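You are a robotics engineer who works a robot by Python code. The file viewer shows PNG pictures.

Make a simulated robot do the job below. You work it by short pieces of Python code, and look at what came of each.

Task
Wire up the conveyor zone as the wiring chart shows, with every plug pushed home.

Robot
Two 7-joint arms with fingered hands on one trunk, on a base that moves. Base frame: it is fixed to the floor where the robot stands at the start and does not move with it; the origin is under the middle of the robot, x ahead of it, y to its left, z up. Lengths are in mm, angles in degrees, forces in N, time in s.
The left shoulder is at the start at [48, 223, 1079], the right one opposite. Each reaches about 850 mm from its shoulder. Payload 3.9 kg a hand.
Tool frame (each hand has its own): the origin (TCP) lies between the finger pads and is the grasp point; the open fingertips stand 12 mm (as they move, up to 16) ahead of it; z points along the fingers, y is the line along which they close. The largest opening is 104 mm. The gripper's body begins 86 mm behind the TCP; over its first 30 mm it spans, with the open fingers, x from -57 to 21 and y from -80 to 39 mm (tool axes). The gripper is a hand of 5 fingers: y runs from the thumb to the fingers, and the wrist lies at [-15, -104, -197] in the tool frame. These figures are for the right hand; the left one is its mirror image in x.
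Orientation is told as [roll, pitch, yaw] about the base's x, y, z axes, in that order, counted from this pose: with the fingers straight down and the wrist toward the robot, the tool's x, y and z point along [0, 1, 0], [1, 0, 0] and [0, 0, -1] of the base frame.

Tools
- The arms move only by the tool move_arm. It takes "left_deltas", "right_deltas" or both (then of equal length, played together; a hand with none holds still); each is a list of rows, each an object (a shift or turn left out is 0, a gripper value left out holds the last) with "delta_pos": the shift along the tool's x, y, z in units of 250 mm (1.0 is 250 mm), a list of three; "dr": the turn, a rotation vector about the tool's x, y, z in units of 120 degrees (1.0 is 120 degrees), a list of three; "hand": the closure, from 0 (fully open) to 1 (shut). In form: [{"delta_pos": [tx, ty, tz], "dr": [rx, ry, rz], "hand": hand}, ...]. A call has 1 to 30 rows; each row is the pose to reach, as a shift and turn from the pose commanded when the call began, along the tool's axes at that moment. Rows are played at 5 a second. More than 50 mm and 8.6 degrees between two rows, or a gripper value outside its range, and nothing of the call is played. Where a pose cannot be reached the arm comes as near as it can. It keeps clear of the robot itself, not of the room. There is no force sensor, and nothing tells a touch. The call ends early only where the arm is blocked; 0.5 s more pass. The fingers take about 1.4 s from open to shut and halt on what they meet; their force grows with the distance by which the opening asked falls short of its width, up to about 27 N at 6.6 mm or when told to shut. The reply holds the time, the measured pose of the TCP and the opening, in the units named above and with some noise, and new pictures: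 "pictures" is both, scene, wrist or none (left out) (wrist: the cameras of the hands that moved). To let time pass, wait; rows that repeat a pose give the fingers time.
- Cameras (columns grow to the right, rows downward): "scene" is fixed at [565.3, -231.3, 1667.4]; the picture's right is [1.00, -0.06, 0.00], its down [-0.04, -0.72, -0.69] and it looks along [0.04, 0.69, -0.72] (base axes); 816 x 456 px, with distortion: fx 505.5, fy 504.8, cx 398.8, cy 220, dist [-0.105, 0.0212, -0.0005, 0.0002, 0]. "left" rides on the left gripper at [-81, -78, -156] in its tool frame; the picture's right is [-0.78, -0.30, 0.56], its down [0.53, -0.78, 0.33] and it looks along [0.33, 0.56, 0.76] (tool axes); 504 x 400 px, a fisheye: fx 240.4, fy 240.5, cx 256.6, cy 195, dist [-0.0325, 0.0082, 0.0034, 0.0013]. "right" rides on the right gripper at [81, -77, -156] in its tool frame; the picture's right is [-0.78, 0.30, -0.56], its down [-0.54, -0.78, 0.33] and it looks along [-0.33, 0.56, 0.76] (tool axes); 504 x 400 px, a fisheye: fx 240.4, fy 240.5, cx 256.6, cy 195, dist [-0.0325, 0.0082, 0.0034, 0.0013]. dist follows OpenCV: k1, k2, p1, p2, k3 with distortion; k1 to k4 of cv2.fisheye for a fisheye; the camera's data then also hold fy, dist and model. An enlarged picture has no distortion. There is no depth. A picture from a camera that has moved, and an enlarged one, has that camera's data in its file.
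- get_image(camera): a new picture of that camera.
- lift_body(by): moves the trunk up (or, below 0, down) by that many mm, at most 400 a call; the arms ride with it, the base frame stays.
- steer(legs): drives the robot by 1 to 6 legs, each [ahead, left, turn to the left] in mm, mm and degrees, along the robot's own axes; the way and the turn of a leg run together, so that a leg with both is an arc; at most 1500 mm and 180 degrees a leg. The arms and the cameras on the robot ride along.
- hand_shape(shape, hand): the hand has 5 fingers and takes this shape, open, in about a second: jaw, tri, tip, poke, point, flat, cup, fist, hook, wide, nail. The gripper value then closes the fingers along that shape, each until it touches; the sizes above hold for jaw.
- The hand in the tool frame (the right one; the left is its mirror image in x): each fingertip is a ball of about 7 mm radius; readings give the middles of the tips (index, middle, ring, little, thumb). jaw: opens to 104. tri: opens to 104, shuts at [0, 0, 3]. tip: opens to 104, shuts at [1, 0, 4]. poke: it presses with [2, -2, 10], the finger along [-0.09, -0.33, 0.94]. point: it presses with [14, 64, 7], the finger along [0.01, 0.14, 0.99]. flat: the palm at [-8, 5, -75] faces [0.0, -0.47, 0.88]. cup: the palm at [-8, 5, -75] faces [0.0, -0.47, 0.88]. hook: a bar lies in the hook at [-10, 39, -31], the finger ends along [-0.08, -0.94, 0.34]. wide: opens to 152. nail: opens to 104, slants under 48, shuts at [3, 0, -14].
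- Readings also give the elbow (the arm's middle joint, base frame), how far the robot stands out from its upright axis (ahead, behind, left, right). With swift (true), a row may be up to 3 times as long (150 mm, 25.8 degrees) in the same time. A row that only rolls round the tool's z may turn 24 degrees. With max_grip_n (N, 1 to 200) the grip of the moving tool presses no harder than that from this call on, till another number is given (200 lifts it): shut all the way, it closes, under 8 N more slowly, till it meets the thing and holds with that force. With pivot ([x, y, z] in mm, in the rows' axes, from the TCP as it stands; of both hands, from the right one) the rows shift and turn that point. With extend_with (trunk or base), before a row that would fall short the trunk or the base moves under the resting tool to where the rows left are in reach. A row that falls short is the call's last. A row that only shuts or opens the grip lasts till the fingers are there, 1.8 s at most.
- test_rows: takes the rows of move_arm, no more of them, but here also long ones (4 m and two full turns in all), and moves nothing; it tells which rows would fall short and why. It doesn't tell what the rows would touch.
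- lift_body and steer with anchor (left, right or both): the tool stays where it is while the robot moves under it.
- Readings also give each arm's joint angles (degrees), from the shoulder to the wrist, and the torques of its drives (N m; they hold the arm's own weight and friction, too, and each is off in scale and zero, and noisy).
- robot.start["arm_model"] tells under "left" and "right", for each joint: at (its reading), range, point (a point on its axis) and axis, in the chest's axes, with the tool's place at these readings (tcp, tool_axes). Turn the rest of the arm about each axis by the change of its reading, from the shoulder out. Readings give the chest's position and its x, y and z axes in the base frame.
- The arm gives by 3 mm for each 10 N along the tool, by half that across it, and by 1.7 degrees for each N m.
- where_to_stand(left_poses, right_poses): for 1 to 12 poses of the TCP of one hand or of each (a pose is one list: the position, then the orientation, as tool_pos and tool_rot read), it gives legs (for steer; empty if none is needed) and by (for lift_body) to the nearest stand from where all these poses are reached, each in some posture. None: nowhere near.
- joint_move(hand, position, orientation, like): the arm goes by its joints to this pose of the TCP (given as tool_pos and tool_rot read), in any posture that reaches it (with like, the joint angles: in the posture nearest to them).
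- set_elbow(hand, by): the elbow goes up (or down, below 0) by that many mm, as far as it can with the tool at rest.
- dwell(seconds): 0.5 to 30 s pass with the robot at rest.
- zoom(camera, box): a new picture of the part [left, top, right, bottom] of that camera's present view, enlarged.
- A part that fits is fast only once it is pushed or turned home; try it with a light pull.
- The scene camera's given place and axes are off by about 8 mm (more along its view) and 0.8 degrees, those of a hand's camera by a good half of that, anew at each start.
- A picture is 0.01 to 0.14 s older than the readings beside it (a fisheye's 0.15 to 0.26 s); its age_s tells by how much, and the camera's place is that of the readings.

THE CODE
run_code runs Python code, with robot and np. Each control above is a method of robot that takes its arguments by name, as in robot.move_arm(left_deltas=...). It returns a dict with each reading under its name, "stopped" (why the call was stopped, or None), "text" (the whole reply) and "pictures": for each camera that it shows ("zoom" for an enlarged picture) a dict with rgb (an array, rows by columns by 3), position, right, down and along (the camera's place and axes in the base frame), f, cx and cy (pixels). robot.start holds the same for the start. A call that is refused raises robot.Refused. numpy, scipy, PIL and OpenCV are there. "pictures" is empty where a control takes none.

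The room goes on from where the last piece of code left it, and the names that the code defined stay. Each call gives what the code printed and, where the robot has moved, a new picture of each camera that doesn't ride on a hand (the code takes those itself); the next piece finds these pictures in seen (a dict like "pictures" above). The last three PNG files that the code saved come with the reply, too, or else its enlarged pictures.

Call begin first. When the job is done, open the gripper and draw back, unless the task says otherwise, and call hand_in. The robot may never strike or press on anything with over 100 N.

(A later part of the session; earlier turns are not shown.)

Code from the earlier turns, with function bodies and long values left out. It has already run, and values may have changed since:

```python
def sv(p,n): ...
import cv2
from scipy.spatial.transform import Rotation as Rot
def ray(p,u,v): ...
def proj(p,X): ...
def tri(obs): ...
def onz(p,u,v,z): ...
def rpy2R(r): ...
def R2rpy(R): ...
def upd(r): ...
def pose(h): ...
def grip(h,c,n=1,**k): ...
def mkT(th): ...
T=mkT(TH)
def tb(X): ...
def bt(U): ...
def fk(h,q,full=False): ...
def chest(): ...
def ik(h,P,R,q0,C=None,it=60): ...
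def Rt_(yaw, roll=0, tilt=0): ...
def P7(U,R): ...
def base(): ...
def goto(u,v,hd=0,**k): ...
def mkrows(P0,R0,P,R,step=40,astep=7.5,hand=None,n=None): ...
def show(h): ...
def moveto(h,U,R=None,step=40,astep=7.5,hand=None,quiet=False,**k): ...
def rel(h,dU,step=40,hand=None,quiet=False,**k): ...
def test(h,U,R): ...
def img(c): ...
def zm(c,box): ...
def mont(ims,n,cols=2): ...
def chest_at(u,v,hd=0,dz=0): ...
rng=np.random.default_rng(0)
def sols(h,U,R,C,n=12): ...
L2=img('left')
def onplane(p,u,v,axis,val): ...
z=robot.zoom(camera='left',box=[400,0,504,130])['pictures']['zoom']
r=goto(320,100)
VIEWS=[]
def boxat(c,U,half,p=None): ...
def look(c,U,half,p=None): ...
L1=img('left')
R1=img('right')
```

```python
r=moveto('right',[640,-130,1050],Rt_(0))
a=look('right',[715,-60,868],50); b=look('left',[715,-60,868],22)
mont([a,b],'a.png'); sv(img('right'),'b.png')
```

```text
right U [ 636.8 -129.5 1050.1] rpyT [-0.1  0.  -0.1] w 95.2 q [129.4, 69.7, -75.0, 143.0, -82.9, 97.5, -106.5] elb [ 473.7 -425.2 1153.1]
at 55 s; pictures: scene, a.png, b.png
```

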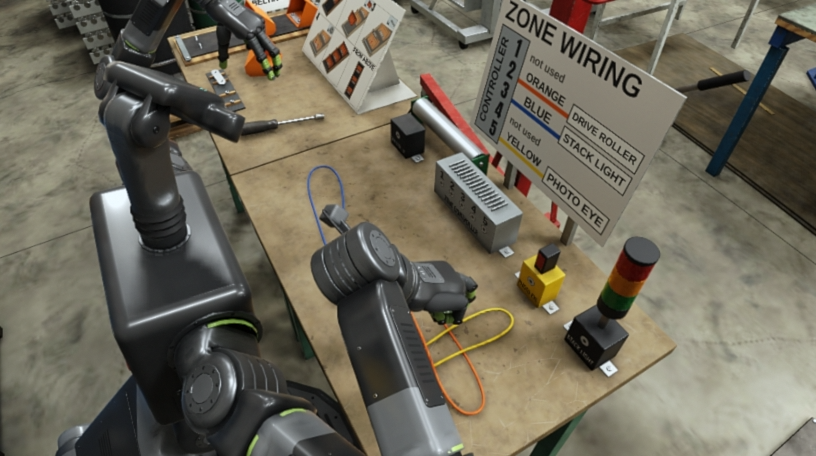

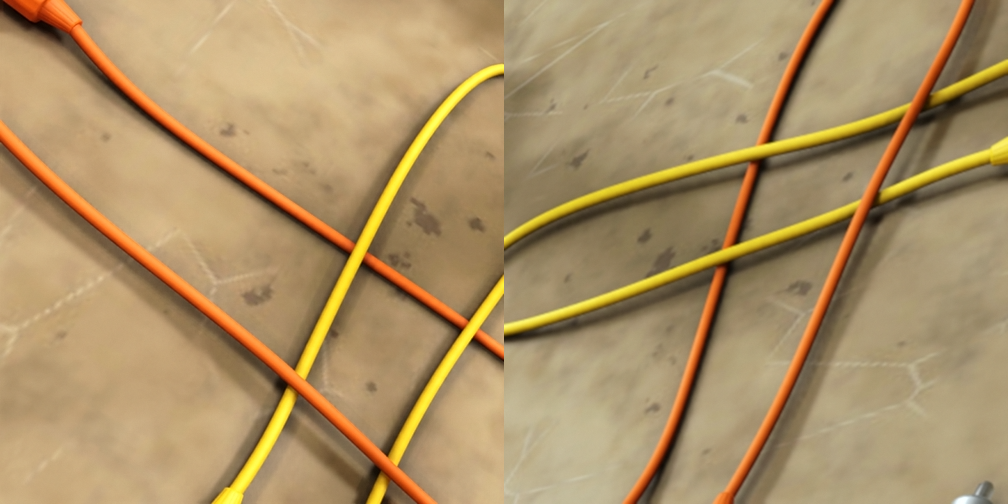

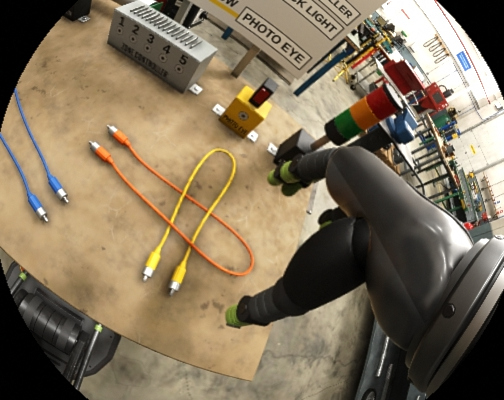

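```python
def snap(h,boxes):
    out=[]
    for b in boxes:
        z=zm(h,b); z['cam']=h; z['tool']=pose(h); z['id']=len(VIEWS); out.append(z)
    VIEWS.append(out); return out
RB=[[20,40,240,260],[130,10,330,190],[60,200,240,380]]
LB=[[504-b[2],b[1],504-b[0],b[3]] for b in RB]
snap('right',RB)
ims=[]
for U,R in [([720,-40,1020],Rt_(0)),([740,0,1020],Rt_(-45)),([740,20,1020],Rt_(-90)),([740,50,1040],Rt_(-90,25)),([720,150,1040],Rt_(-45,0,20)),([720,-100,1060],Rt_(-30,-20,0))]:
    r=moveto('right',U,R); robot.dwell(seconds=0.5); r=upd(robot.dwell(seconds=0.5))
    ims.append(snap('right',RB)[0])
mont(ims,'a.png',3)
```

```text
right U [ 721.6  -39.2 1020.7] rpyT [-0.1  0.1 -0.1] w 95.2 q [123.4, 47.2, -85.1, 131.3, -98.1, 92.5, -96.5] elb [ 581.3 -352.9 1176.2]
right U [ 741.    -0.6 1017.9] rpyT [  0.    0.  -45.1] w 95.2 q [137.0, 22.5, -104.6, 115.7, -84.3, 101.3, -50.3] elb [ 608.4 -234.7 1271.8]
right U [ 738.5   19.9 1021.8] rpyT [  0.1  -0.1 -90.1] w 95.2 q [141.3, 6.8, -116.4, 94.5, -58.3, 107.3, -20.0] elb [ 609.7 -147.2 1296.6]
right U [ 741.3   51.7 1041.3] rpyT [ -0.1  25.2 -90.1] w 95.2 q [139.7, 19.3, -109.1, 97.7, -55.2, 94.2, -20.9] elb [ 601.6 -215.8 1288.3]
right U [ 717.   148.8 1038.7] rpyT [ 20.1  -0.2 -44.6] w 95.2 q [148.1, 2.7, -104.5, 111.8, -81.3, 85.6, -27.2] elb [ 582.5 -120.8 1328.2]
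right U [ 720.2 -100.5 1060.7] rpyT [  0.1 -19.8 -30.1] w 95.2 q [156.4, 38.5, -116.4, 138.9, -99.7, 95.7, -61.3] elb [ 509.2 -315.  1303.3]
at 81 s; pictures: scene, a.png
```

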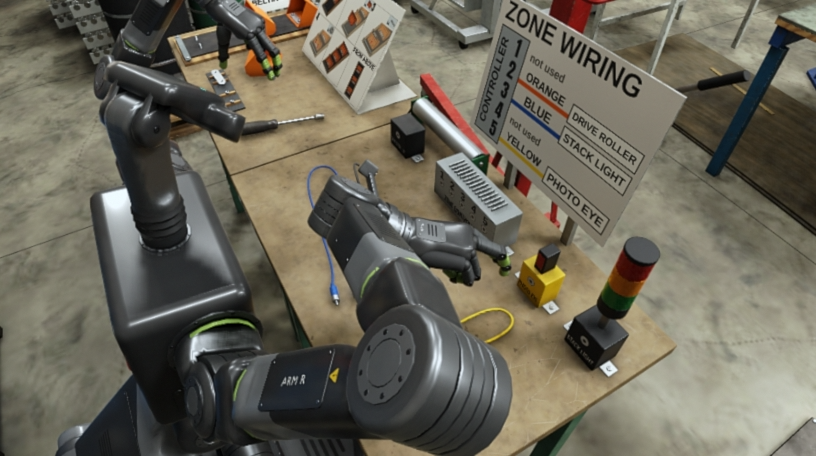

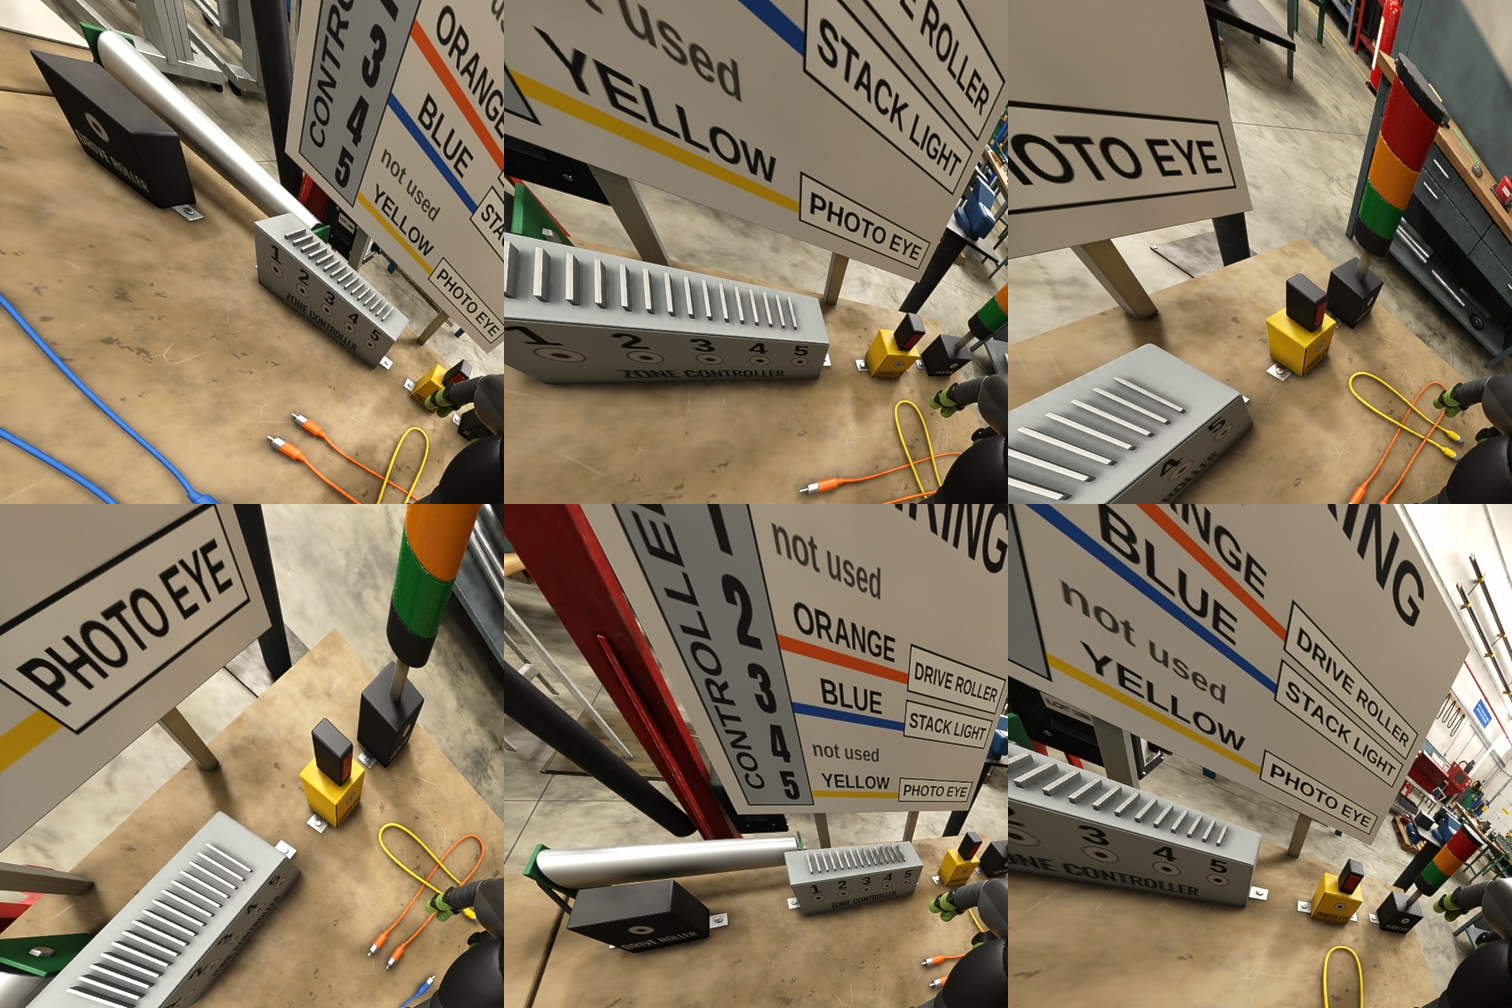

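```python
for i in range(5):
    r=upd(robot.dwell(seconds=0.5)); print(r['right_tool_pos'],r['right_tool_rot'],img('right')['position'],r['chest position'])
r=moveto('right',[620,-380,1100],Rt_(30))
ims=[]
for U,R in [([640,330,1050],Rt_(-30)),([720,240,1020],Rt_(0)),([740,200,1020],Rt_(45)),([740,180,1020],Rt_(90)),([740,150,1040],Rt_(90,25)),([700,60,1040],Rt_(45,0,-20)),([700,300,1060],Rt_(30,-20,0))]:
    r=moveto('left',U,R); r=upd(robot.dwell(seconds=0.7))
    ims.append(snap('left',LB)[2])
mont(ims,'a.png',4)
```

```text
[691.7, 225.3, 1060.3] [0.2, -19.8, -4.1] [ 572.   314.3 1179.8] [251.0, 231.9, 1081.9]
[691.7, 225.4, 1060.4] [0.2, -19.8, -4.1] [ 572.   314.3 1179.8] [251.0, 231.9, 1081.9]
[691.7, 225.3, 1060.4] [0.2, -19.8, -4.1] [ 572.   314.3 1179.8] [251.0, 231.9, 1081.9]
[691.7, 225.3, 1060.3] [0.2, -19.8, -4.1] [ 572.   314.3 1179.8] [251.0, 231.9, 1081.9]
[691.7, 225.3, 1060.4] [0.2, -19.8, -4.1] [ 572.   314.3 1179.8] [251.0, 231.9, 1081.9]
!! off by [22.2 59.7 -9.2] clock: 90.6
left_tool_pos: [326.5, 697.9, 1151.1]
left_tool_rot: [-0.1, -0.1, -23.9]
left_width: 102.2
left_shape: tri
left_fingertips: [[-8.9, 57.7, 3.6], [9.6, 58.9, 4.0], [24.5, -8.1, -55.7], [35.9, -9.7, -61.8], [0.2, -59.1, 1.9]]
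left_joint angles: [47.9, 96.0, 12.6, 106.2, 130.5, -102.7, -15.6
right U [ 642.2 -320.3 1090.8] rpyT [-1.7 -4.  17.6] w 95.2 q [150.3, 97.9, -91.6, 118.4, -76.6, 96.7, -172.3] elb [ 355.3 -451.  1055.4]
left U [ 638.5  329.3 1047.8] rpyT [  0.2   0.1 -30. ] w 102.2 q [23.2, 115.2, 17.1, 137.9, 117.2, -57.8, 23.2] elb [ 348.9  614.5 1219.6]
left U [ 722.6  240.  1018.3] rpyT [0.2 0.3 0.2] w 102.2 q [-10.0, 147.0, 40.3, 132.1, 96.3, -50.9, 83.9] elb [ 469.9  486.1 1343.3]
!! off by [-6.3 16.7 -0.9] clock: 99.3
left_tool_pos: [564.5, 516.4, 1019.1]
left_tool_rot: [-0.2, 0.4, 54.7]
left_width: 102.2
left_shape: tri
left_fingertips: [[-8.9, 57.7, 3.6], [9.6, 58.9, 4.0], [24.5, -8.1, -55.7], [35.9, -9.7, -61.8], [0.2, -59.1, 1.9]]
left_joint angles: [-52.7, 146.3, 87.3, 124.1, 85.4, -104.4, 114.8]
left U [ 733.7  216.7 1019.1] rpyT [-0.2  0.4 28.7] w 102.2 q [-52.7, 146.3, 87.3, 124.1, 85.4, -104.4, 114.8] elb [ 615.   484.4 1222.5]
!! off by [-6.7 35.9  0.7] clock: 101.7
left_tool_pos: [564.4, 515.5, 1020.7]
left_tool_rot: [-0.2, 0.3, 55.8]
left_width: 102.2
left_shape: tri
left_fingertips: [[-8.9, 57.7, 3.6], [9.6, 58.9, 4.0], [24.5, -8.1, -55.7], [35.9, -9.7, -61.8], [0.2, -59.1, 1.9]]
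left_joint angles: [-54.8, 146.6, 90.6, 123.8, 85.0, -107.7, 115.3
left U [ 733.3  215.9 1020.7] rpyT [-0.2  0.3 29.8] w 102.2 q [-54.8, 146.6, 90.6, 123.8, 85.0, -107.7, 115.3] elb [ 622.3  483.3 1208.9]
!! off by [ -7.   66.1 -19.3] clock: 103.9
left_tool_pos: [564.1, 515.6, 1020.7]
left_tool_rot: [-0.3, 0.7, 56.8]
left_width: 102.2
left_shape: tri
left_fingertips: [[-8.9, 57.7, 3.6], [9.6, 58.9, 4.0], [24.5, -8.1, -55.7], [35.9, -9.7, -61.8], [0.2, -59.1, 1.9]]
left_joint angles: [-54.8, 146.6, 90.5, 123.4, 85.6, -107.8, 116.1
left U [ 733.   216.1 1020.7] rpyT [-0.3  0.7 30.8] w 102.2 q [-54.8, 146.6, 90.5, 123.4, 85.6, -107.8, 116.1] elb [ 622.3  483.3 1208.9]
!! off by [ 33.2 156.2 -18.9] clock: 106.1
left_tool_pos: [564.2, 515.7, 1021.1]
left_tool_rot: [-0.9, 1.0, 57.2]
left_width: 102.2
left_shape: tri
left_fingertips: [[-8.9, 57.7, 3.6], [9.6, 58.9, 4.0], [24.5, -8.1, -55.7], [35.9, -9.7, -61.8], [0.2, -59.1, 1.9]]
left_joint angles: [-54.8, 146.4, 90.6, 123.5, 85.6, -107.7, 116.7
left U [ 733.2  216.2 1021.1] rpyT [-0.9  1.  31.2] w 102.2 q [-54.8, 146.4, 90.6, 123.5, 85.6, -107.7, 116.7] elb [ 622.3  486.6 1208.2]
left U [ 699.8  300.2 1060.3] rpyT [  0.1 -20.1  30.2] w 102.2 q [-31.5, 137.6, 74.3, 142.7, 80.5, -105.7, 119.7] elb [ 536.3  528.7 1272.5]
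at 111 s; pictures: scene
```

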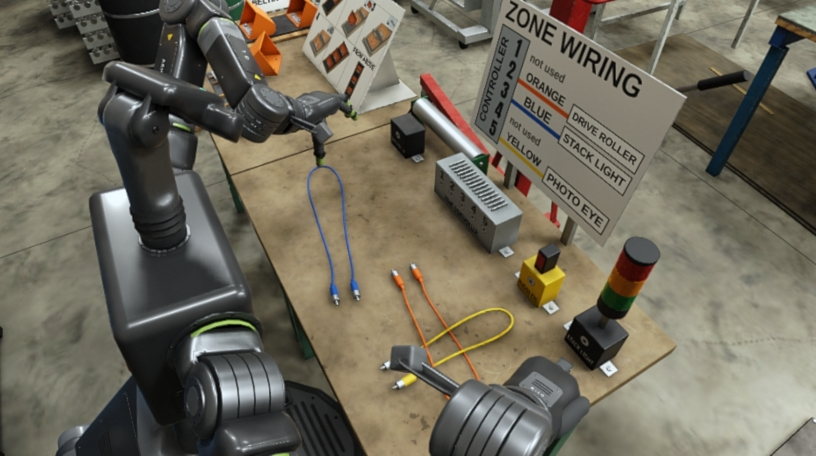

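```python
def moveto(h,U,R=None,step=40,astep=7.5,hand=None,quiet=False,tol=6,**k):
    P=bt(U)
    while True:
        P0,R0=pose(h); R=R0 if R is None else R
        rows=mkrows(P0,R0,P,R,step,astep,hand)
        r=upd(robot.move_arm(**{h+'_deltas':rows[:30]},**k))
        if len(rows)<=30 or r['stopped']: break
    P1,R1=pose(h)
    if not quiet: show(h)
    ae=np.degrees(Rot.from_matrix(R1.T@R).magnitude())
    if np.linalg.norm(P1-P)>tol or ae>3: raise RuntimeError(f'off by {tb(P1-P)} {ae:.1f} '+r['text'][-400:])
    return r
C=chest()
for n,h,U,R in [('Lins','left',[880,170,912],Rt_(90)),('Lins30','left',[880,170,912],Rt_(90,30)),('Lpick0','left',[600,100,880],Rt_(0)),('Lpick180','left',[740,70,880],Rt_(180)),('Lhigh','left',[680,330,1150],Rt_(0)),('Rpick0','right',[705,70,880],Rt_(0)),('Rput','right',[545,0,880],Rt_(0)),('Rpick90','right',[620,-100,880],Rt_(90)),('Rins5','right',[880,75,912],Rt_(-90,15))]:
    for o in sols(h,U,R,C,16): print(n,*o)
test('left',[680,330,1150],Rt_(0))
```

```text
Lins [ 114.2    0.6 -114.5   62.8   95.8 -108.   144.8] [ 683.5  301.  1167.5]
Lins [ 116.    -0.3 -117.9   62.8  -80.9  105.8  -35.5] [ 680.7  296.5 1176.2]
Lins30 [ 110.8   20.6 -101.6   76.5   99.8  -92.   144.5] [ 673.7  412.6 1149.9]
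Lins30 [109.3  20.8 -99.2  76.5 -82.   93.5 -35.3] [ 674.8  413.9 1142.7]
Lpick180 [ 99.7   3.9 -94.3  68.1 -52.5 102.5  67.1] [ 695.2  318.3 1092.7]
Lpick180 [  96.3    4.   -88.8   68.1  122.9 -105.5 -110.8] [ 695.4  318.8 1075.1]
Lhigh [ 136.1   61.6  -74.3  122.4  100.1 -104.    62.5] [ 499.9  595.4 1194.1]
Lhigh [-12.8 119.1  68.8 122.4 107.2 -88.6  58.7] [ 436.1  593.6 1244.2]
Rpick0 [ 115.1   20.3 -106.4  130.9 -119.    85.3  -65.8] [ 665.6 -226.4 1169.1]
Rpick0 [ 114.9   20.3 -106.3  130.9   61.   -85.4  114.1] [ 665.8 -226.4 1168.4]
Rpick90 [ 45.9  69.5 -32.3 134.8 104.4 -75.9 -34. ] [ 454.5 -432.2  991.8]
Rpick90 [ 69.8  76.4 -60.3 134.8 -71.2  66.  142.9] [ 451.7 -443.5 1044. ]
Rpick90 [-17.  132.3   7.2 134.8 -21.5  28.6  97.8] [ 474.3 -370.3 1273.4]
Rpick90 [ 41.7  66.9 -26.9 134.8 -76.8  79.1 146.8] [ 455.7 -426.7  975.8]
Rpick90 [ 112.7   77.5 -107.1  134.8  -65.9   56.4  138.6] [ 451.7 -445.  1096.6]
Rins5 [ 110.9    1.2 -104.4   61.2   96.5 -103.1  146.3] [ 685.4 -118.1 1151.2]
Rins5 [ 115.7   -0.4 -113.5   61.2  -74.9   97.7  -34.7] [ 678.8 -109.9 1174.8]
every row is in reach
left fingertips at the last pose, as now bent (base frame): [[523.0, 612.0, 1147.0], [516.0, 629.0, 1146.0], [449.0, 613.0, 1205.0], [443.0, 624.0, 1212.0], [413.0, 569.0, 1148.0]]
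at 113 s; pictures: scene
```

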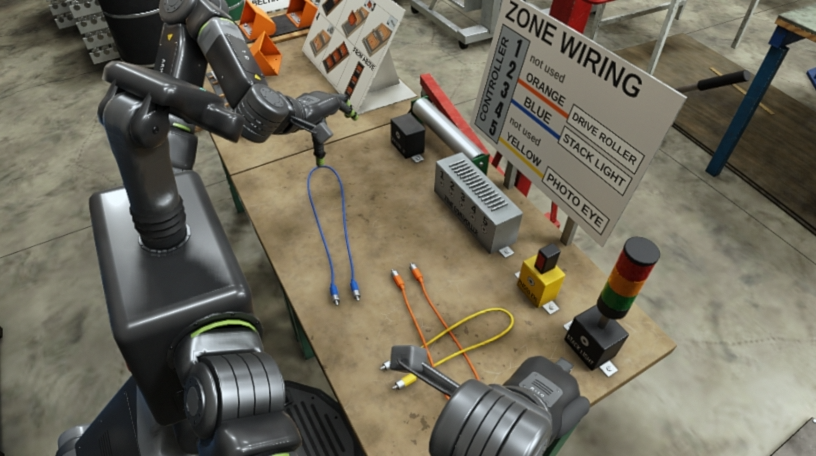

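```python
r=moveto('left',[680,330,1150],Rt_(0))
r=upd(robot.lift_body(by=130)); print(r['chest position'],r['chest axes'],tb(r['chest position']));show('left');show('right')
def jm(h,U,R,like=None):
    k={} if like is None else {'like':[float(x) for x in like]}
    r=upd(robot.joint_move(hand=h,position=[float(x) for x in bt(U)],orientation=[float(x) for x in R2rpy(R)],**k));show(h);return r
r=jm('left',[680,330,1200],Rt_(0),[110,60,-70,122,100,-95,70])
```

```text
left U [ 680.6  329.8 1148.8] rpyT [0.4 0.2 0. ] w 102.2 q [-21.3, 118.9, 79.7, 121.9, 105.5, -93.6, 60.1] elb [ 456.   598.9 1230.8]
[221.0, 215.5, 1217.0] [[0.9007, 0.4343, -0.0143], [-0.4343, 0.9008, 0.0008], [0.0132, 0.0055, 0.9999]] [ 293.1   96.8 1217. ]
left U [ 681.4  331.1 1278.9] rpyT [ 0.2 -0.2 -0.1] w 102.2 q [-3.3, 130.4, 41.2, 118.7, 113.0, -70.3, 52.0] elb [ 366.3  563.6 1437.4]
right U [ 633.3 -322.1 1229.5] rpyT [-2.3 -5.5 17.5] w 95.2 q [170.1, 96.8, -119.4, 116.8, -80.6, 95.5, -172.5] elb [ 337.5 -452.5 1193.6]
left U [ 679.6  330.1 1199.5] rpyT [ 0.2  0.  -0.1] w 102.2 q [108.1, 64.0, -67.6, 130.2, 86.3, -99.2, 64.3] elb [ 490.6  606.9 1270.4]
at 124 s; pictures: scene
```

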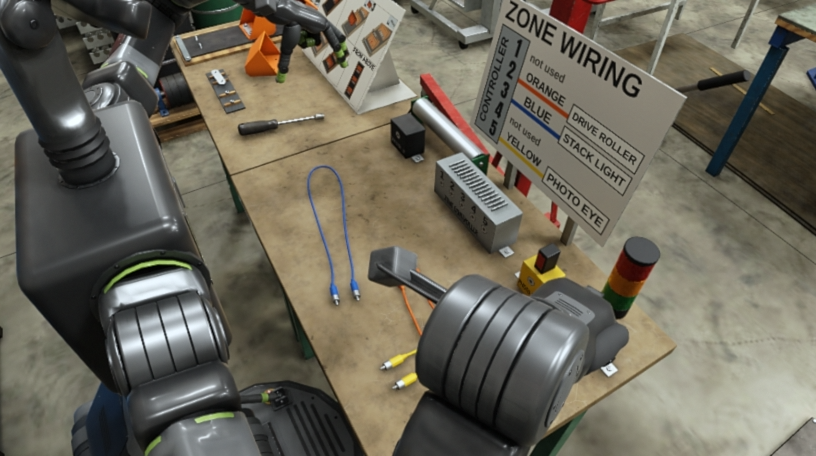

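```python
C=chest()
ss=sols('right',[660,-220,1250],Rt_(0),C,16)
for o in ss: print(*o)
r=jm('right',[660,-220,1250],Rt_(0),[120,60,-70,125,90,-100,75])
r=moveto('right',[560,-450,1150],Rt_(40))
ims=[]
for U,R in [([720,240,1020],Rt_(0)),([740,200,1020],Rt_(45)),([740,180,1020],Rt_(90)),([740,150,1040],Rt_(90,25)),([700,120,1040],Rt_(45,0,-20)),([700,200,1040],Rt_(-40,0,0))]:
    r=moveto('left',U,R); r=upd(robot.dwell(seconds=0.7))
    ims.append(snap('left',LB)[2])
mont(ims,'a.png',3)
```

```text
[ 119.9   74.9  -71.1  122.6  -85.6  100.6 -132.5] [ 418.  -440.4 1272. ]
[ 116.5   74.5  -67.2  122.5   93.9 -101.6   47.6] [ 422.  -439.9 1268.5]
[-35.2 104.6  80.8 122.6  97.5 -93.8  46.8] [ 392.8 -441.1 1296.3]
[  11.4  119.    23.   122.6  -70.9   71.3 -138.6] [ 318.2 -411.7 1382.1]
[  9.2 116.7  26.5 122.6 107.7 -73.8  42.3] [ 325.7 -417.5 1372.4]
right U [ 661.7 -219.7 1250.1] rpyT [0.2 0.  0.1] w 95.2 q [117.8, 74.9, -67.9, 121.7, 94.5, -101.6, 46.6] elb [ 421.3 -438.5 1264.2]
right U [ 560.4 -450.  1151.3] rpyT [-0.2  0.  40. ] w 95.2 q [107.7, 109.1, -74.7, 96.0, 116.8, -96.9, -44.8] elb [ 245.5 -441.4 1193.1]
left U [ 721.2  238.  1024.1] rpyT [0.1 0.1 0.1] w 102.2 q [90.0, 48.9, -86.1, 132.9, 54.9, -88.8, 83.7] elb [ 568.6  555.6 1207.3]
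left U [ 741.   201.9 1017.7] rpyT [ 0.1 -0.1 44.9] w 102.2 q [99.9, 25.2, -98.4, 116.2, 68.7, -108.5, 132.7] elb [ 637.6  438.  1250.3]
left U [ 739.5  181.3 1019.4] rpyT [ 0.   0.5 90.5] w 102.2 q [112.6, 9.1, -114.5, 94.2, 103.4, -104.7, 167.7] elb [ 641.6  353.7 1318.8]
left U [ 741.5  150.2 1039.8] rpyT [ 0.1 24.7 90.1] w 102.2 q [114.6, 20.8, -109.2, 100.2, 107.0, -88.4, 164.0] elb [ 622.1  421.1 1327.4]
left U [ 699.9  120.  1040.5] rpyT [-20.3   0.2  45.1] w 102.2 q [120.9, 12.1, -112.6, 127.3, 73.7, -88.4, 166.4] elb [ 623.2  369.5 1361.3]
left U [ 700.   201.  1039.3] rpyT [ -0.1   0.1 -40.3] w 102.2 q [126.7, 47.4, -125.2, 130.6, 74.3, -41.6, 51.0] elb [ 534.2  549.1 1338.6]
at 159 s; pictures: scene, a.png
```

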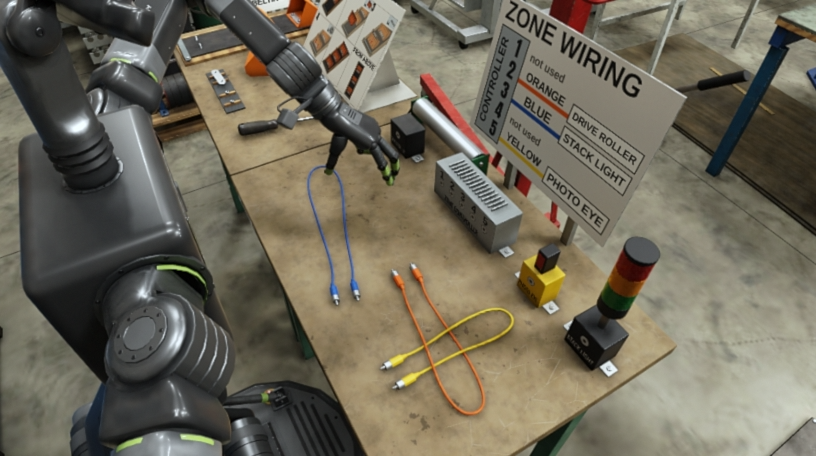

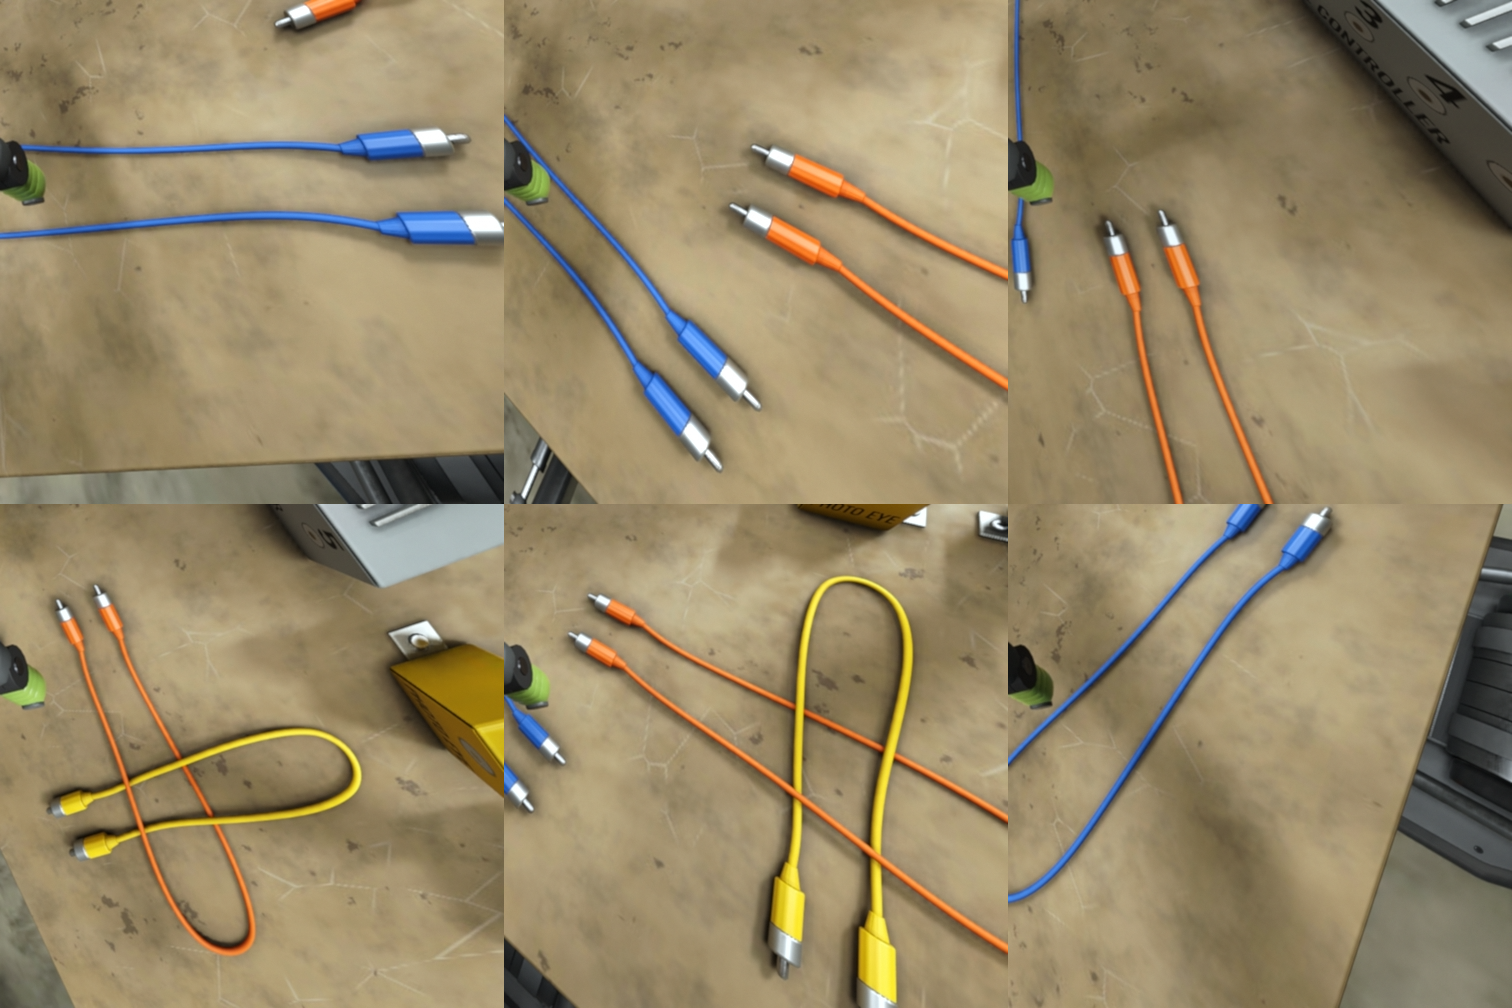

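```python
r=moveto('left',[600,520,1150],Rt_(-30))
out=[]
for b in [[250,150,450,262],[290,230,490,342],[340,320,540,432],[440,260,640,372],[380,120,580,232]]:
    z=zm('scene',b);z['cam']='scene';z['id']=len(VIEWS);out.append(z)
VIEWS.append(out)
for U,R in [([660,-150,1060],Rt_(50)),([660,-100,1030],Rt_(90)),([700,-40,1020],Rt_(0)),([740,-20,1020],Rt_(-60,10))]:
    r=moveto('right',U,R); r=upd(robot.dwell(seconds=0.7)); snap('right',RB)
def projN(p,X):
    R=np.array([p['right'],p['down'],p['along']]);c=(X-p['position'])@R.T
    zc=np.where(c[...,2]>1,c[...,2],np.nan)
    return np.stack([p['cx']+p['f']*c[...,0]/zc,p['cy']+p['f']*c[...,1]/zc],-1)
def ortho(p,u0=500,u1=1000,v0=-320,v1=520,z=866,res=0.5):
    vs=np.arange(v1,v0,-res);us=np.arange(u1,u0,-res);V,U=np.meshgrid(vs,us)
    X=np.stack([U,V,np.full_like(U,z)],-1)@T.T;px=np.nan_to_num(projN(p,X),nan=-10).astype(np.float32)
    im=cv2.remap(p['rgb'],px[...,0],px[...,1],cv2.INTER_CUBIC)
    H,W=p['rgb'].shape[:2];m=(px[...,0]>4)&(px[...,0]<W-5)&(px[...,1]>4)&(px[...,1]<H-5)
    return im,m
def o2U(x,y,u1=1000,v1=520,z=866,res=0.5): return np.array([u1-y*res,v1-x*res,z])
sift=cv2.SIFT_create(contrastThreshold=0.012)
FE=[]
for vw in VIEWS:
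    for p in vw:
        im,m=ortho(p); hsv=cv2.cvtColor(im,cv2.COLOR_RGB2HSV)
        ok=m&(hsv[...,0]>10)&(hsv[...,0]<28)&(hsv[...,1]>35)&(hsv[...,1]<150)&(hsv[...,2]>55)
        ok=cv2.erode(ok.astype(np.uint8),np.ones((15,15),np.uint8))
        g=cv2.cvtColor(im,cv2.COLOR_RGB2GRAY)
        kp,de=sift.detectAndCompute(g,ok)
        keep=[i for i,k in enumerate(kp) if k.size<14]
        if len(keep)>3: FE.append((p,np.array([kp[i].pt for i in keep]),de[keep]))
print(len(FE),[len(f[1]) for f in FE])
```

```text
left U [ 599.5  520.4 1152.5] rpyT [  0.    0.1 -30. ] w 102.2 q [144.5, 105.8, -102.1, 119.7, 105.9, -94.5, -8.1] elb [ 296.5  640.  1147. ]
right U [ 659.3 -149.5 1061. ] rpyT [ 0.1  0.2 50.2] w 95.2 q [92.9, 83.2, -82.4, 130.8, 98.2, -60.2, -2.6] elb [ 392.  -447.2 1222.7]
right U [ 664.4 -100.5 1029.5] rpyT [ 0.1 -0.2 89.6] w 95.2 q [85.8, 69.0, -81.6, 119.0, 115.4, -66.0, -44.5] elb [ 467.8 -424.2 1203.6]
right U [ 696.5  -41.1 1019.8] rpyT [ 0.1 -0.1 -0.1] w 95.2 q [91.0, 48.8, -88.8, 137.1, 53.8, -89.3, 88.0] elb [ 563.7 -360.6 1209. ]
right U [ 741.6  -18.4 1020.8] rpyT [ -0.3  10.1 -60.2] w 95.2 q [102.6, 27.7, -100.8, 109.9, 81.2, -102.5, 139.7] elb [ 627.1 -262.3 1272.4]
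77 [1013, 387, 318, 923, 186, 426, 414, 214, 590, 474, 561, 705, 729, 842, 873, 456, 147, 964, 346, 41, 738, 346, 344, 194, 338, 75, 258, 177, 75, 301, 219, 52, 264, 211, 54, 316, 247, 65, 252, 131, 18, 446, 342, 45, 266, 146, 81, 367, 147, 191, 332, 184, 408, 622, 114, 77, 445, 264, 345, 287, 1002, 496, 529, 379, 239, 708, 1265, 365, 522, 563, 625, 993, 231, 347, 370, 370, 807]
at 183 s; pictures: scene, 214_zoom.png, 215_zoom.png, 216_zoom.png
```

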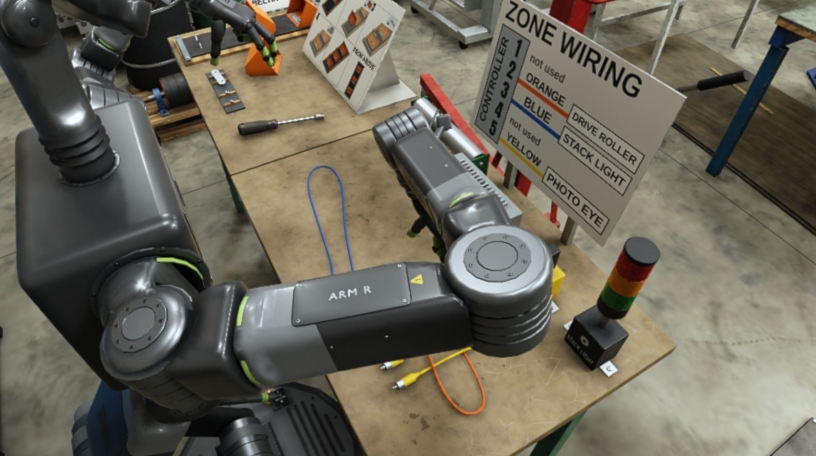

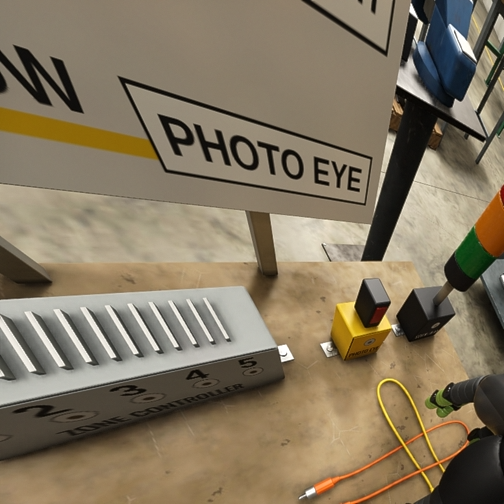

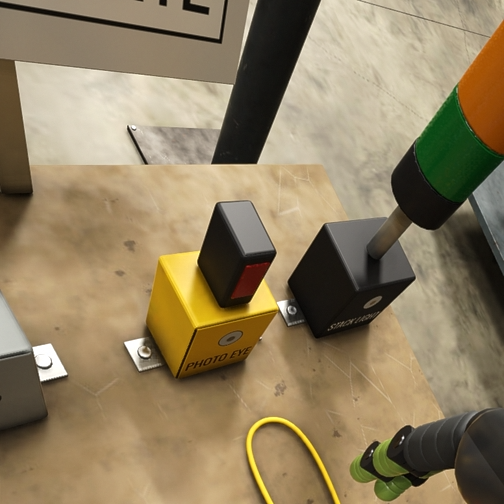

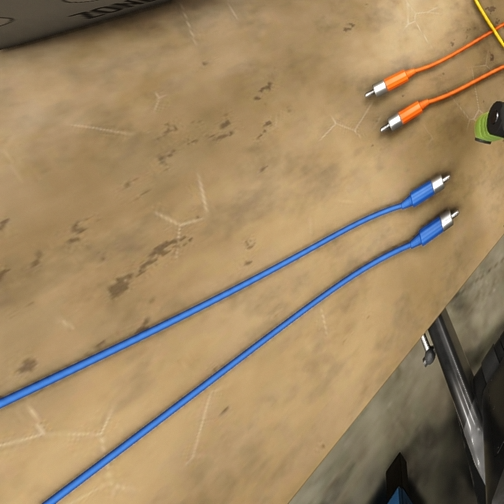

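```python
from scipy.optimize import least_squares
bf=cv2.BFMatcher()
def camR(p): return np.array([p['right'],p['down'],p['along']],float).T
def camdirs(p,pts):
    X=np.array([o2U(*q) for q in pts])@T.T; c=(X-p['position'])@camR(p); return c/np.linalg.norm(c,axis=1,keepdims=True)
MT=[]
for i in range(len(FE)):
    for j in range(i+1,len(FE)):
        p,a,da=FE[i];q,b,db=FE[j]
        if p['id']==q['id']: continue
        ms=[m for m,n in bf.knnMatch(da,db,k=2) if m.distance<0.75*n.distance and np.linalg.norm(a[m.queryIdx]-b[m.trainIdx])<60]
        if len(ms)<8: continue
        A=a[[m.queryIdx for m in ms]];B=b[[m.trainIdx for m in ms]]
        M,inl=cv2.estimateAffine2D(A,B,ransacReprojThreshold=2.0)
        if M is None or inl.sum()<8: continue
        k=np.where(inl[:,0])[0]; k=rng.permutation(k)[:12]
        MT.append((p,q,camdirs(p,A[k]),camdirs(q,B[k])))
print(len(MT))
CI={'left':0,'right':1,'scene':2}
NV=len(VIEWS)
VP=np.array([v[0]['position'] for v in VIEWS],float);VR=np.array([camR(v[0]) for v in VIEWS]);VC=np.array([CI[v[0]['cam']] for v in VIEWS])
IA=np.concatenate([[m[0]['id']]*len(m[2]) for m in MT]);IB=np.concatenate([[m[1]['id']]*len(m[2]) for m in MT])
DA=np.concatenate([m[2] for m in MT]);DB=np.concatenate([m[3] for m in MT])
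def res(x,pv=False,sig=0.7):
    c=x[:18].reshape(3,6);zt=x[18]
    P=VP+np.einsum('nij,nj->ni',VR,c[VC,:3]);R=VR@Rot.from_rotvec(np.radians(c[VC,3:])).as_matrix()
    pr=[c[:2,:3].ravel()/5,c[:2,3:].ravel()/0.5,c[2,:3]/10,c[2,3:]/0.8]
    if pv:
        e=x[19:].reshape(NV,6);P=P+e[:,:3];R=Rot.from_rotvec(np.radians(e[:,3:])).as_matrix()@R
        pr+=[e[:,:3].ravel()/sig*3,e[:,3:].ravel()/0.1*3]
    def hit(I,D):
        d=np.einsum('nij,nj->ni',R[I],D);return (P[I]+d*((zt-P[I,2])/d[:,2])[:,None])[:,:2]
    return np.r_[(hit(IA,DA)-hit(IB,DB)).ravel(),np.concatenate(pr)]
x0=np.r_[np.zeros(18),866.];n=2*len(IA)
print('rms0',np.sqrt(np.mean(res(x0)[:n]**2)))
s=least_squares(res,x0,loss='soft_l1');print('rms',np.sqrt(np.mean(s.fun[:n]**2)),np.median(np.abs(s.fun[:n])));print(np.round(s.x[:18].reshape(3,6),2).tolist(),s.x[18])
s2=least_squares(res,np.r_[s.x,np.zeros(6*NV)],args=(True,),loss='soft_l1',f_scale=2);print('rms',np.sqrt(np.mean(s2.fun[:n]**2)));print(np.round(s2.x[:18].reshape(3,6),2).tolist(),s2.x[18])
for i in range(NV): print(i,VIEWS[i][0]['cam'],np.round(s2.x[19:].reshape(NV,6)[i],2).tolist())
```

```text
1668
rms0 5.334735018598359
rms 1.0688152786680198 0.7284585738301246
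[[4.4, -2.4, 0.03, -0.01, -0.23, 0.2], [-6.33, 1.95, 10.44, 0.09, -0.53, -0.13], [-6.21, 5.67, 6.86, -0.06, 0.68, 0.6]] 857.9444776766944
rms 0.3607848162235358
[[5.18, -1.68, 0.14, -0.0, -0.32, 0.02], [-5.11, 1.15, 11.23, 0.06, -0.71, -0.31], [-2.6, 5.05, 9.51, -0.1, 0.48, 0.53]] 858.7625913727325
0 right [0.1, 0.06, -0.25, -0.02, -0.04, 0.04]
1 right [-1.03, -0.34, 0.27, 0.02, 0.07, -0.03]
2 right [0.33, -0.16, -0.21, 0.03, 0.03, 0.0]
3 right [0.01, -0.05, 0.01, -0.02, -0.05, -0.04]
4 right [-0.44, 0.46, 0.08, 0.02, -0.01, -0.0]
5 right [-0.07, 0.27, -0.71, 0.01, 0.02, 0.04]
6 right [0.01, 0.46, 0.92, 0.01, -0.01, 0.05]
7 left [-0.3, -0.13, 0.12, -0.06, 0.03, -0.01]
8 left [0.24, 0.24, 0.58, 0.06, -0.12, 0.05]
9 left [0.29, -0.01, 0.56, -0.03, -0.03, -0.07]
10 left [0.82, 0.79, 0.46, 0.04, -0.0, 0.04]
11 left [0.24, -0.76, -0.55, 0.0, 0.01, -0.03]
12 left [-0.32, -0.52, -0.35, -0.09, 0.02, 0.02]
13 left [-0.58, -1.01, 0.13, -0.12, -0.0, -0.01]
14 left [0.54, -0.71, -0.99, -0.05, 0.04, -0.06]
15 left [0.09, 0.16, -0.95, 0.02, -0.01, 0.01]
16 left [-0.95, -0.16, 0.38, 0.0, 0.13, 0.01]
17 left [0.05, -0.35, -0.27, -0.02, 0.09, -0.01]
18 left [-0.45, 0.22, -0.95, -0.04, 0.02, 0.01]
19 left [0.14, 0.14, 0.38, -0.01, -0.12, -0.01]
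20 scene [-0.0, 0.0, -0.01, -0.0, 0.0, -0.0]
21 right [0.55, 0.59, 0.88, 0.05, -0.1, 0.01]
22 right [-0.19, 0.16, -0.23, 0.06, -0.04, -0.03]
23 right [0.06, -0.5, 0.52, -0.03, 0.01, -0.04]
24 right [0.11, 0.63, -0.27, 0.04, -0.01, 0.0]
at 183 s; pictures: none, as the robot has not moved
```

```python
CAL={'c':s2.x[:18].reshape(3,6).copy(),'zt':s2.x[18]}
def cor(p,cam=None):
    c=CAL['c'][CI[cam or p['cam']]];R=camR(p);q=dict(p)
    q['position']=np.array(p['position'])+R@c[:3];R=R@Rot.from_rotvec(np.radians(c[3:])).as_matrix()
    q['right'],q['down'],q['along']=R.T;return q
def boxat(c,U,half,p=None):
    p=p or img(c); px=proj(cor(p,c),bt(U)); H,W=p['rgb'].shape[:2]
    hx=half*(W/H if c=='scene' else 1); hy=half
    return [max(0,px[0]-hx),max(0,px[1]-hy),min(W,px[0]+hx),min(H,px[1]+hy)]
SV=[]
r=moveto('right',[740,-180,1000],Rt_(20,45)); r=upd(robot.dwell(seconds=0.7)); snap('right',RB)
p=img('right');SV+= [look('right',[908,75,905],42,p),look('right',[908,-85,905],42,p),look('right',[905,-230,905],42,p)]
r=moveto('left',[740,280,1000],Rt_(-20,45)); r=upd(robot.dwell(seconds=0.7)); snap('left',LB)
p=img('left');SV+= [look('left',[908,150,905],48,p),look('left',[910,440,905],42,p),look('left',[908,-150,905],42,p)]
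mont(SV,'a.png',3)
```

```text
right U [ 739.8 -181.9  999.8] rpyT [ 0.3 44.6 20. ] w 95.2 q [98.7, 48.3, -100.2, 89.9, 98.0, -92.6, 20.9] elb [ 566.1 -358.6 1236. ]
Traceback (most recent call last):
  File "code21", line 12, in <module>
    p=img('right');SV+= [look('right',[908,75,905],42,p),look('right',[908,-85,905],42,p),look('right',[905,-230,905],42,p)]
                         ~~~~^^^^^^^^^^^^^^^^^^^^^^^^^^^
  File "code12", line 9, in look
    z=zm(c,boxat(c,U,half,p)); z['cam']=c
  File "code9", line 36, in zm
    return robot.zoom(camera=c,box=[int(round(b)) for b in box])['pictures']['zoom']
           ~~~~~~~~~~^^^^^^^^^^^^^^^^^^^^^^^^^^^^^^^^^^^^^^^^^^^
Refused: -8 is not a number from 0 to 400
at 191 s; pictures: scene, 220_zoom.png, 221_zoom.png, 222_zoom.png
```

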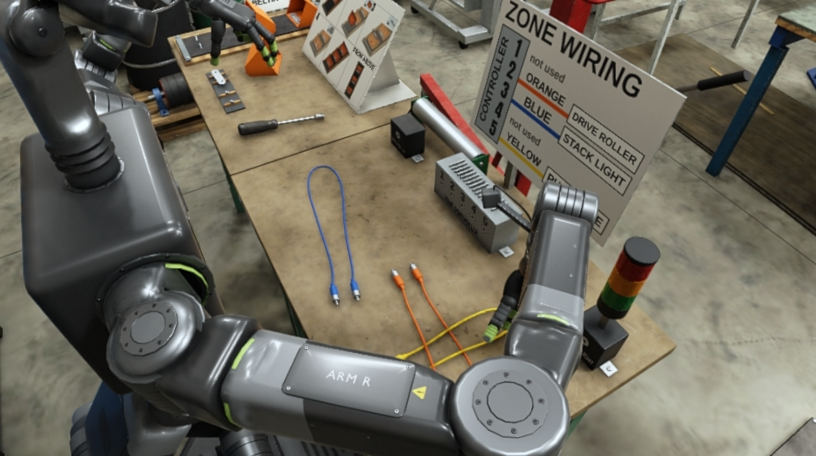

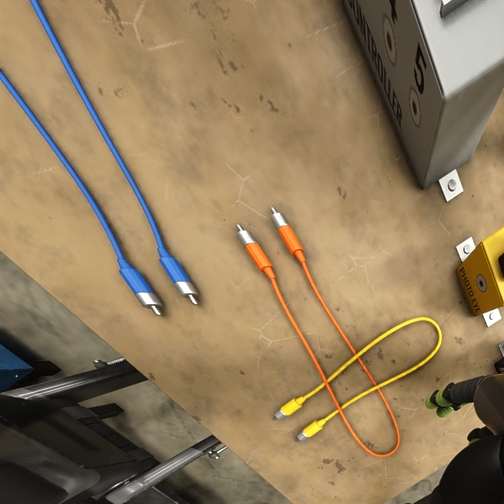

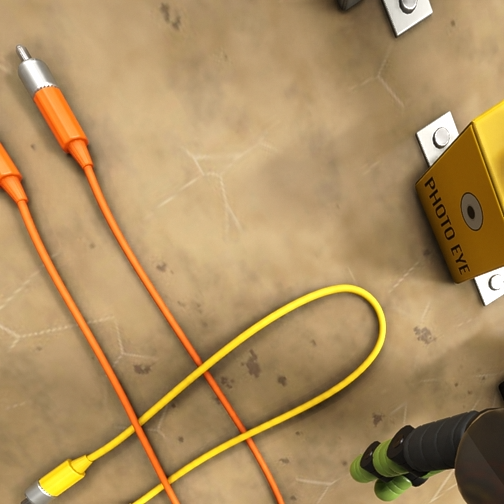

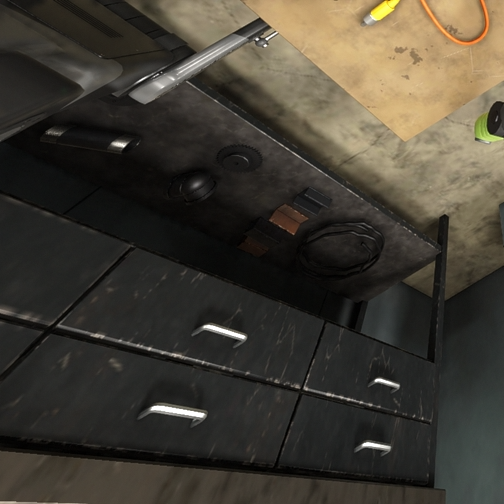

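```python
r=moveto('right',[720,-150,1020],Rt_(20,0))
r=moveto('right',[770,-150,990],Rt_(25,-40)); r=upd(robot.dwell(seconds=0.7)); snap('right',RB)
p=img('right');SV+= [look('right',[908,75,905],42,p),look('right',[908,-85,905],42,p),look('right',[905,-230,905],42,p)]
r=moveto('left',[770,300,990],Rt_(-25,-40)); r=upd(robot.dwell(seconds=0.7)); snap('left',LB)
p=img('left');SV+= [look('left',[908,150,905],55,p),look('left',[910,440,905],42,p),look('left',[908,-150,905],42,p)]
mont(SV,'a.png',3)
```

```text
right U [ 719.4 -150.5 1021.1] rpyT [ 0.2  0.2 20.1] w 95.2 q [96.1, 74.9, -93.2, 129.8, 69.4, -60.7, 40.5] elb [ 436.1 -436.3 1216.1]
right U [ 770.9 -151.1  990.2] rpyT [ -0.3 -40.   25. ] w 95.2 q [61.7, 82.9, -87.9, 127.3, -32.0, -22.5, 108.1] elb [ 385.1 -447.6 1177.8]
left U [772.1 299.2 989.2] rpyT [  0.3 -40.2 -25.2] w 102.2 q [102.9, 73.1, -133.4, 131.6, -33.7, -37.1, 116.2] elb [ 447.3  631.5 1212.1]
at 205 s; pictures: scene, a.png
```

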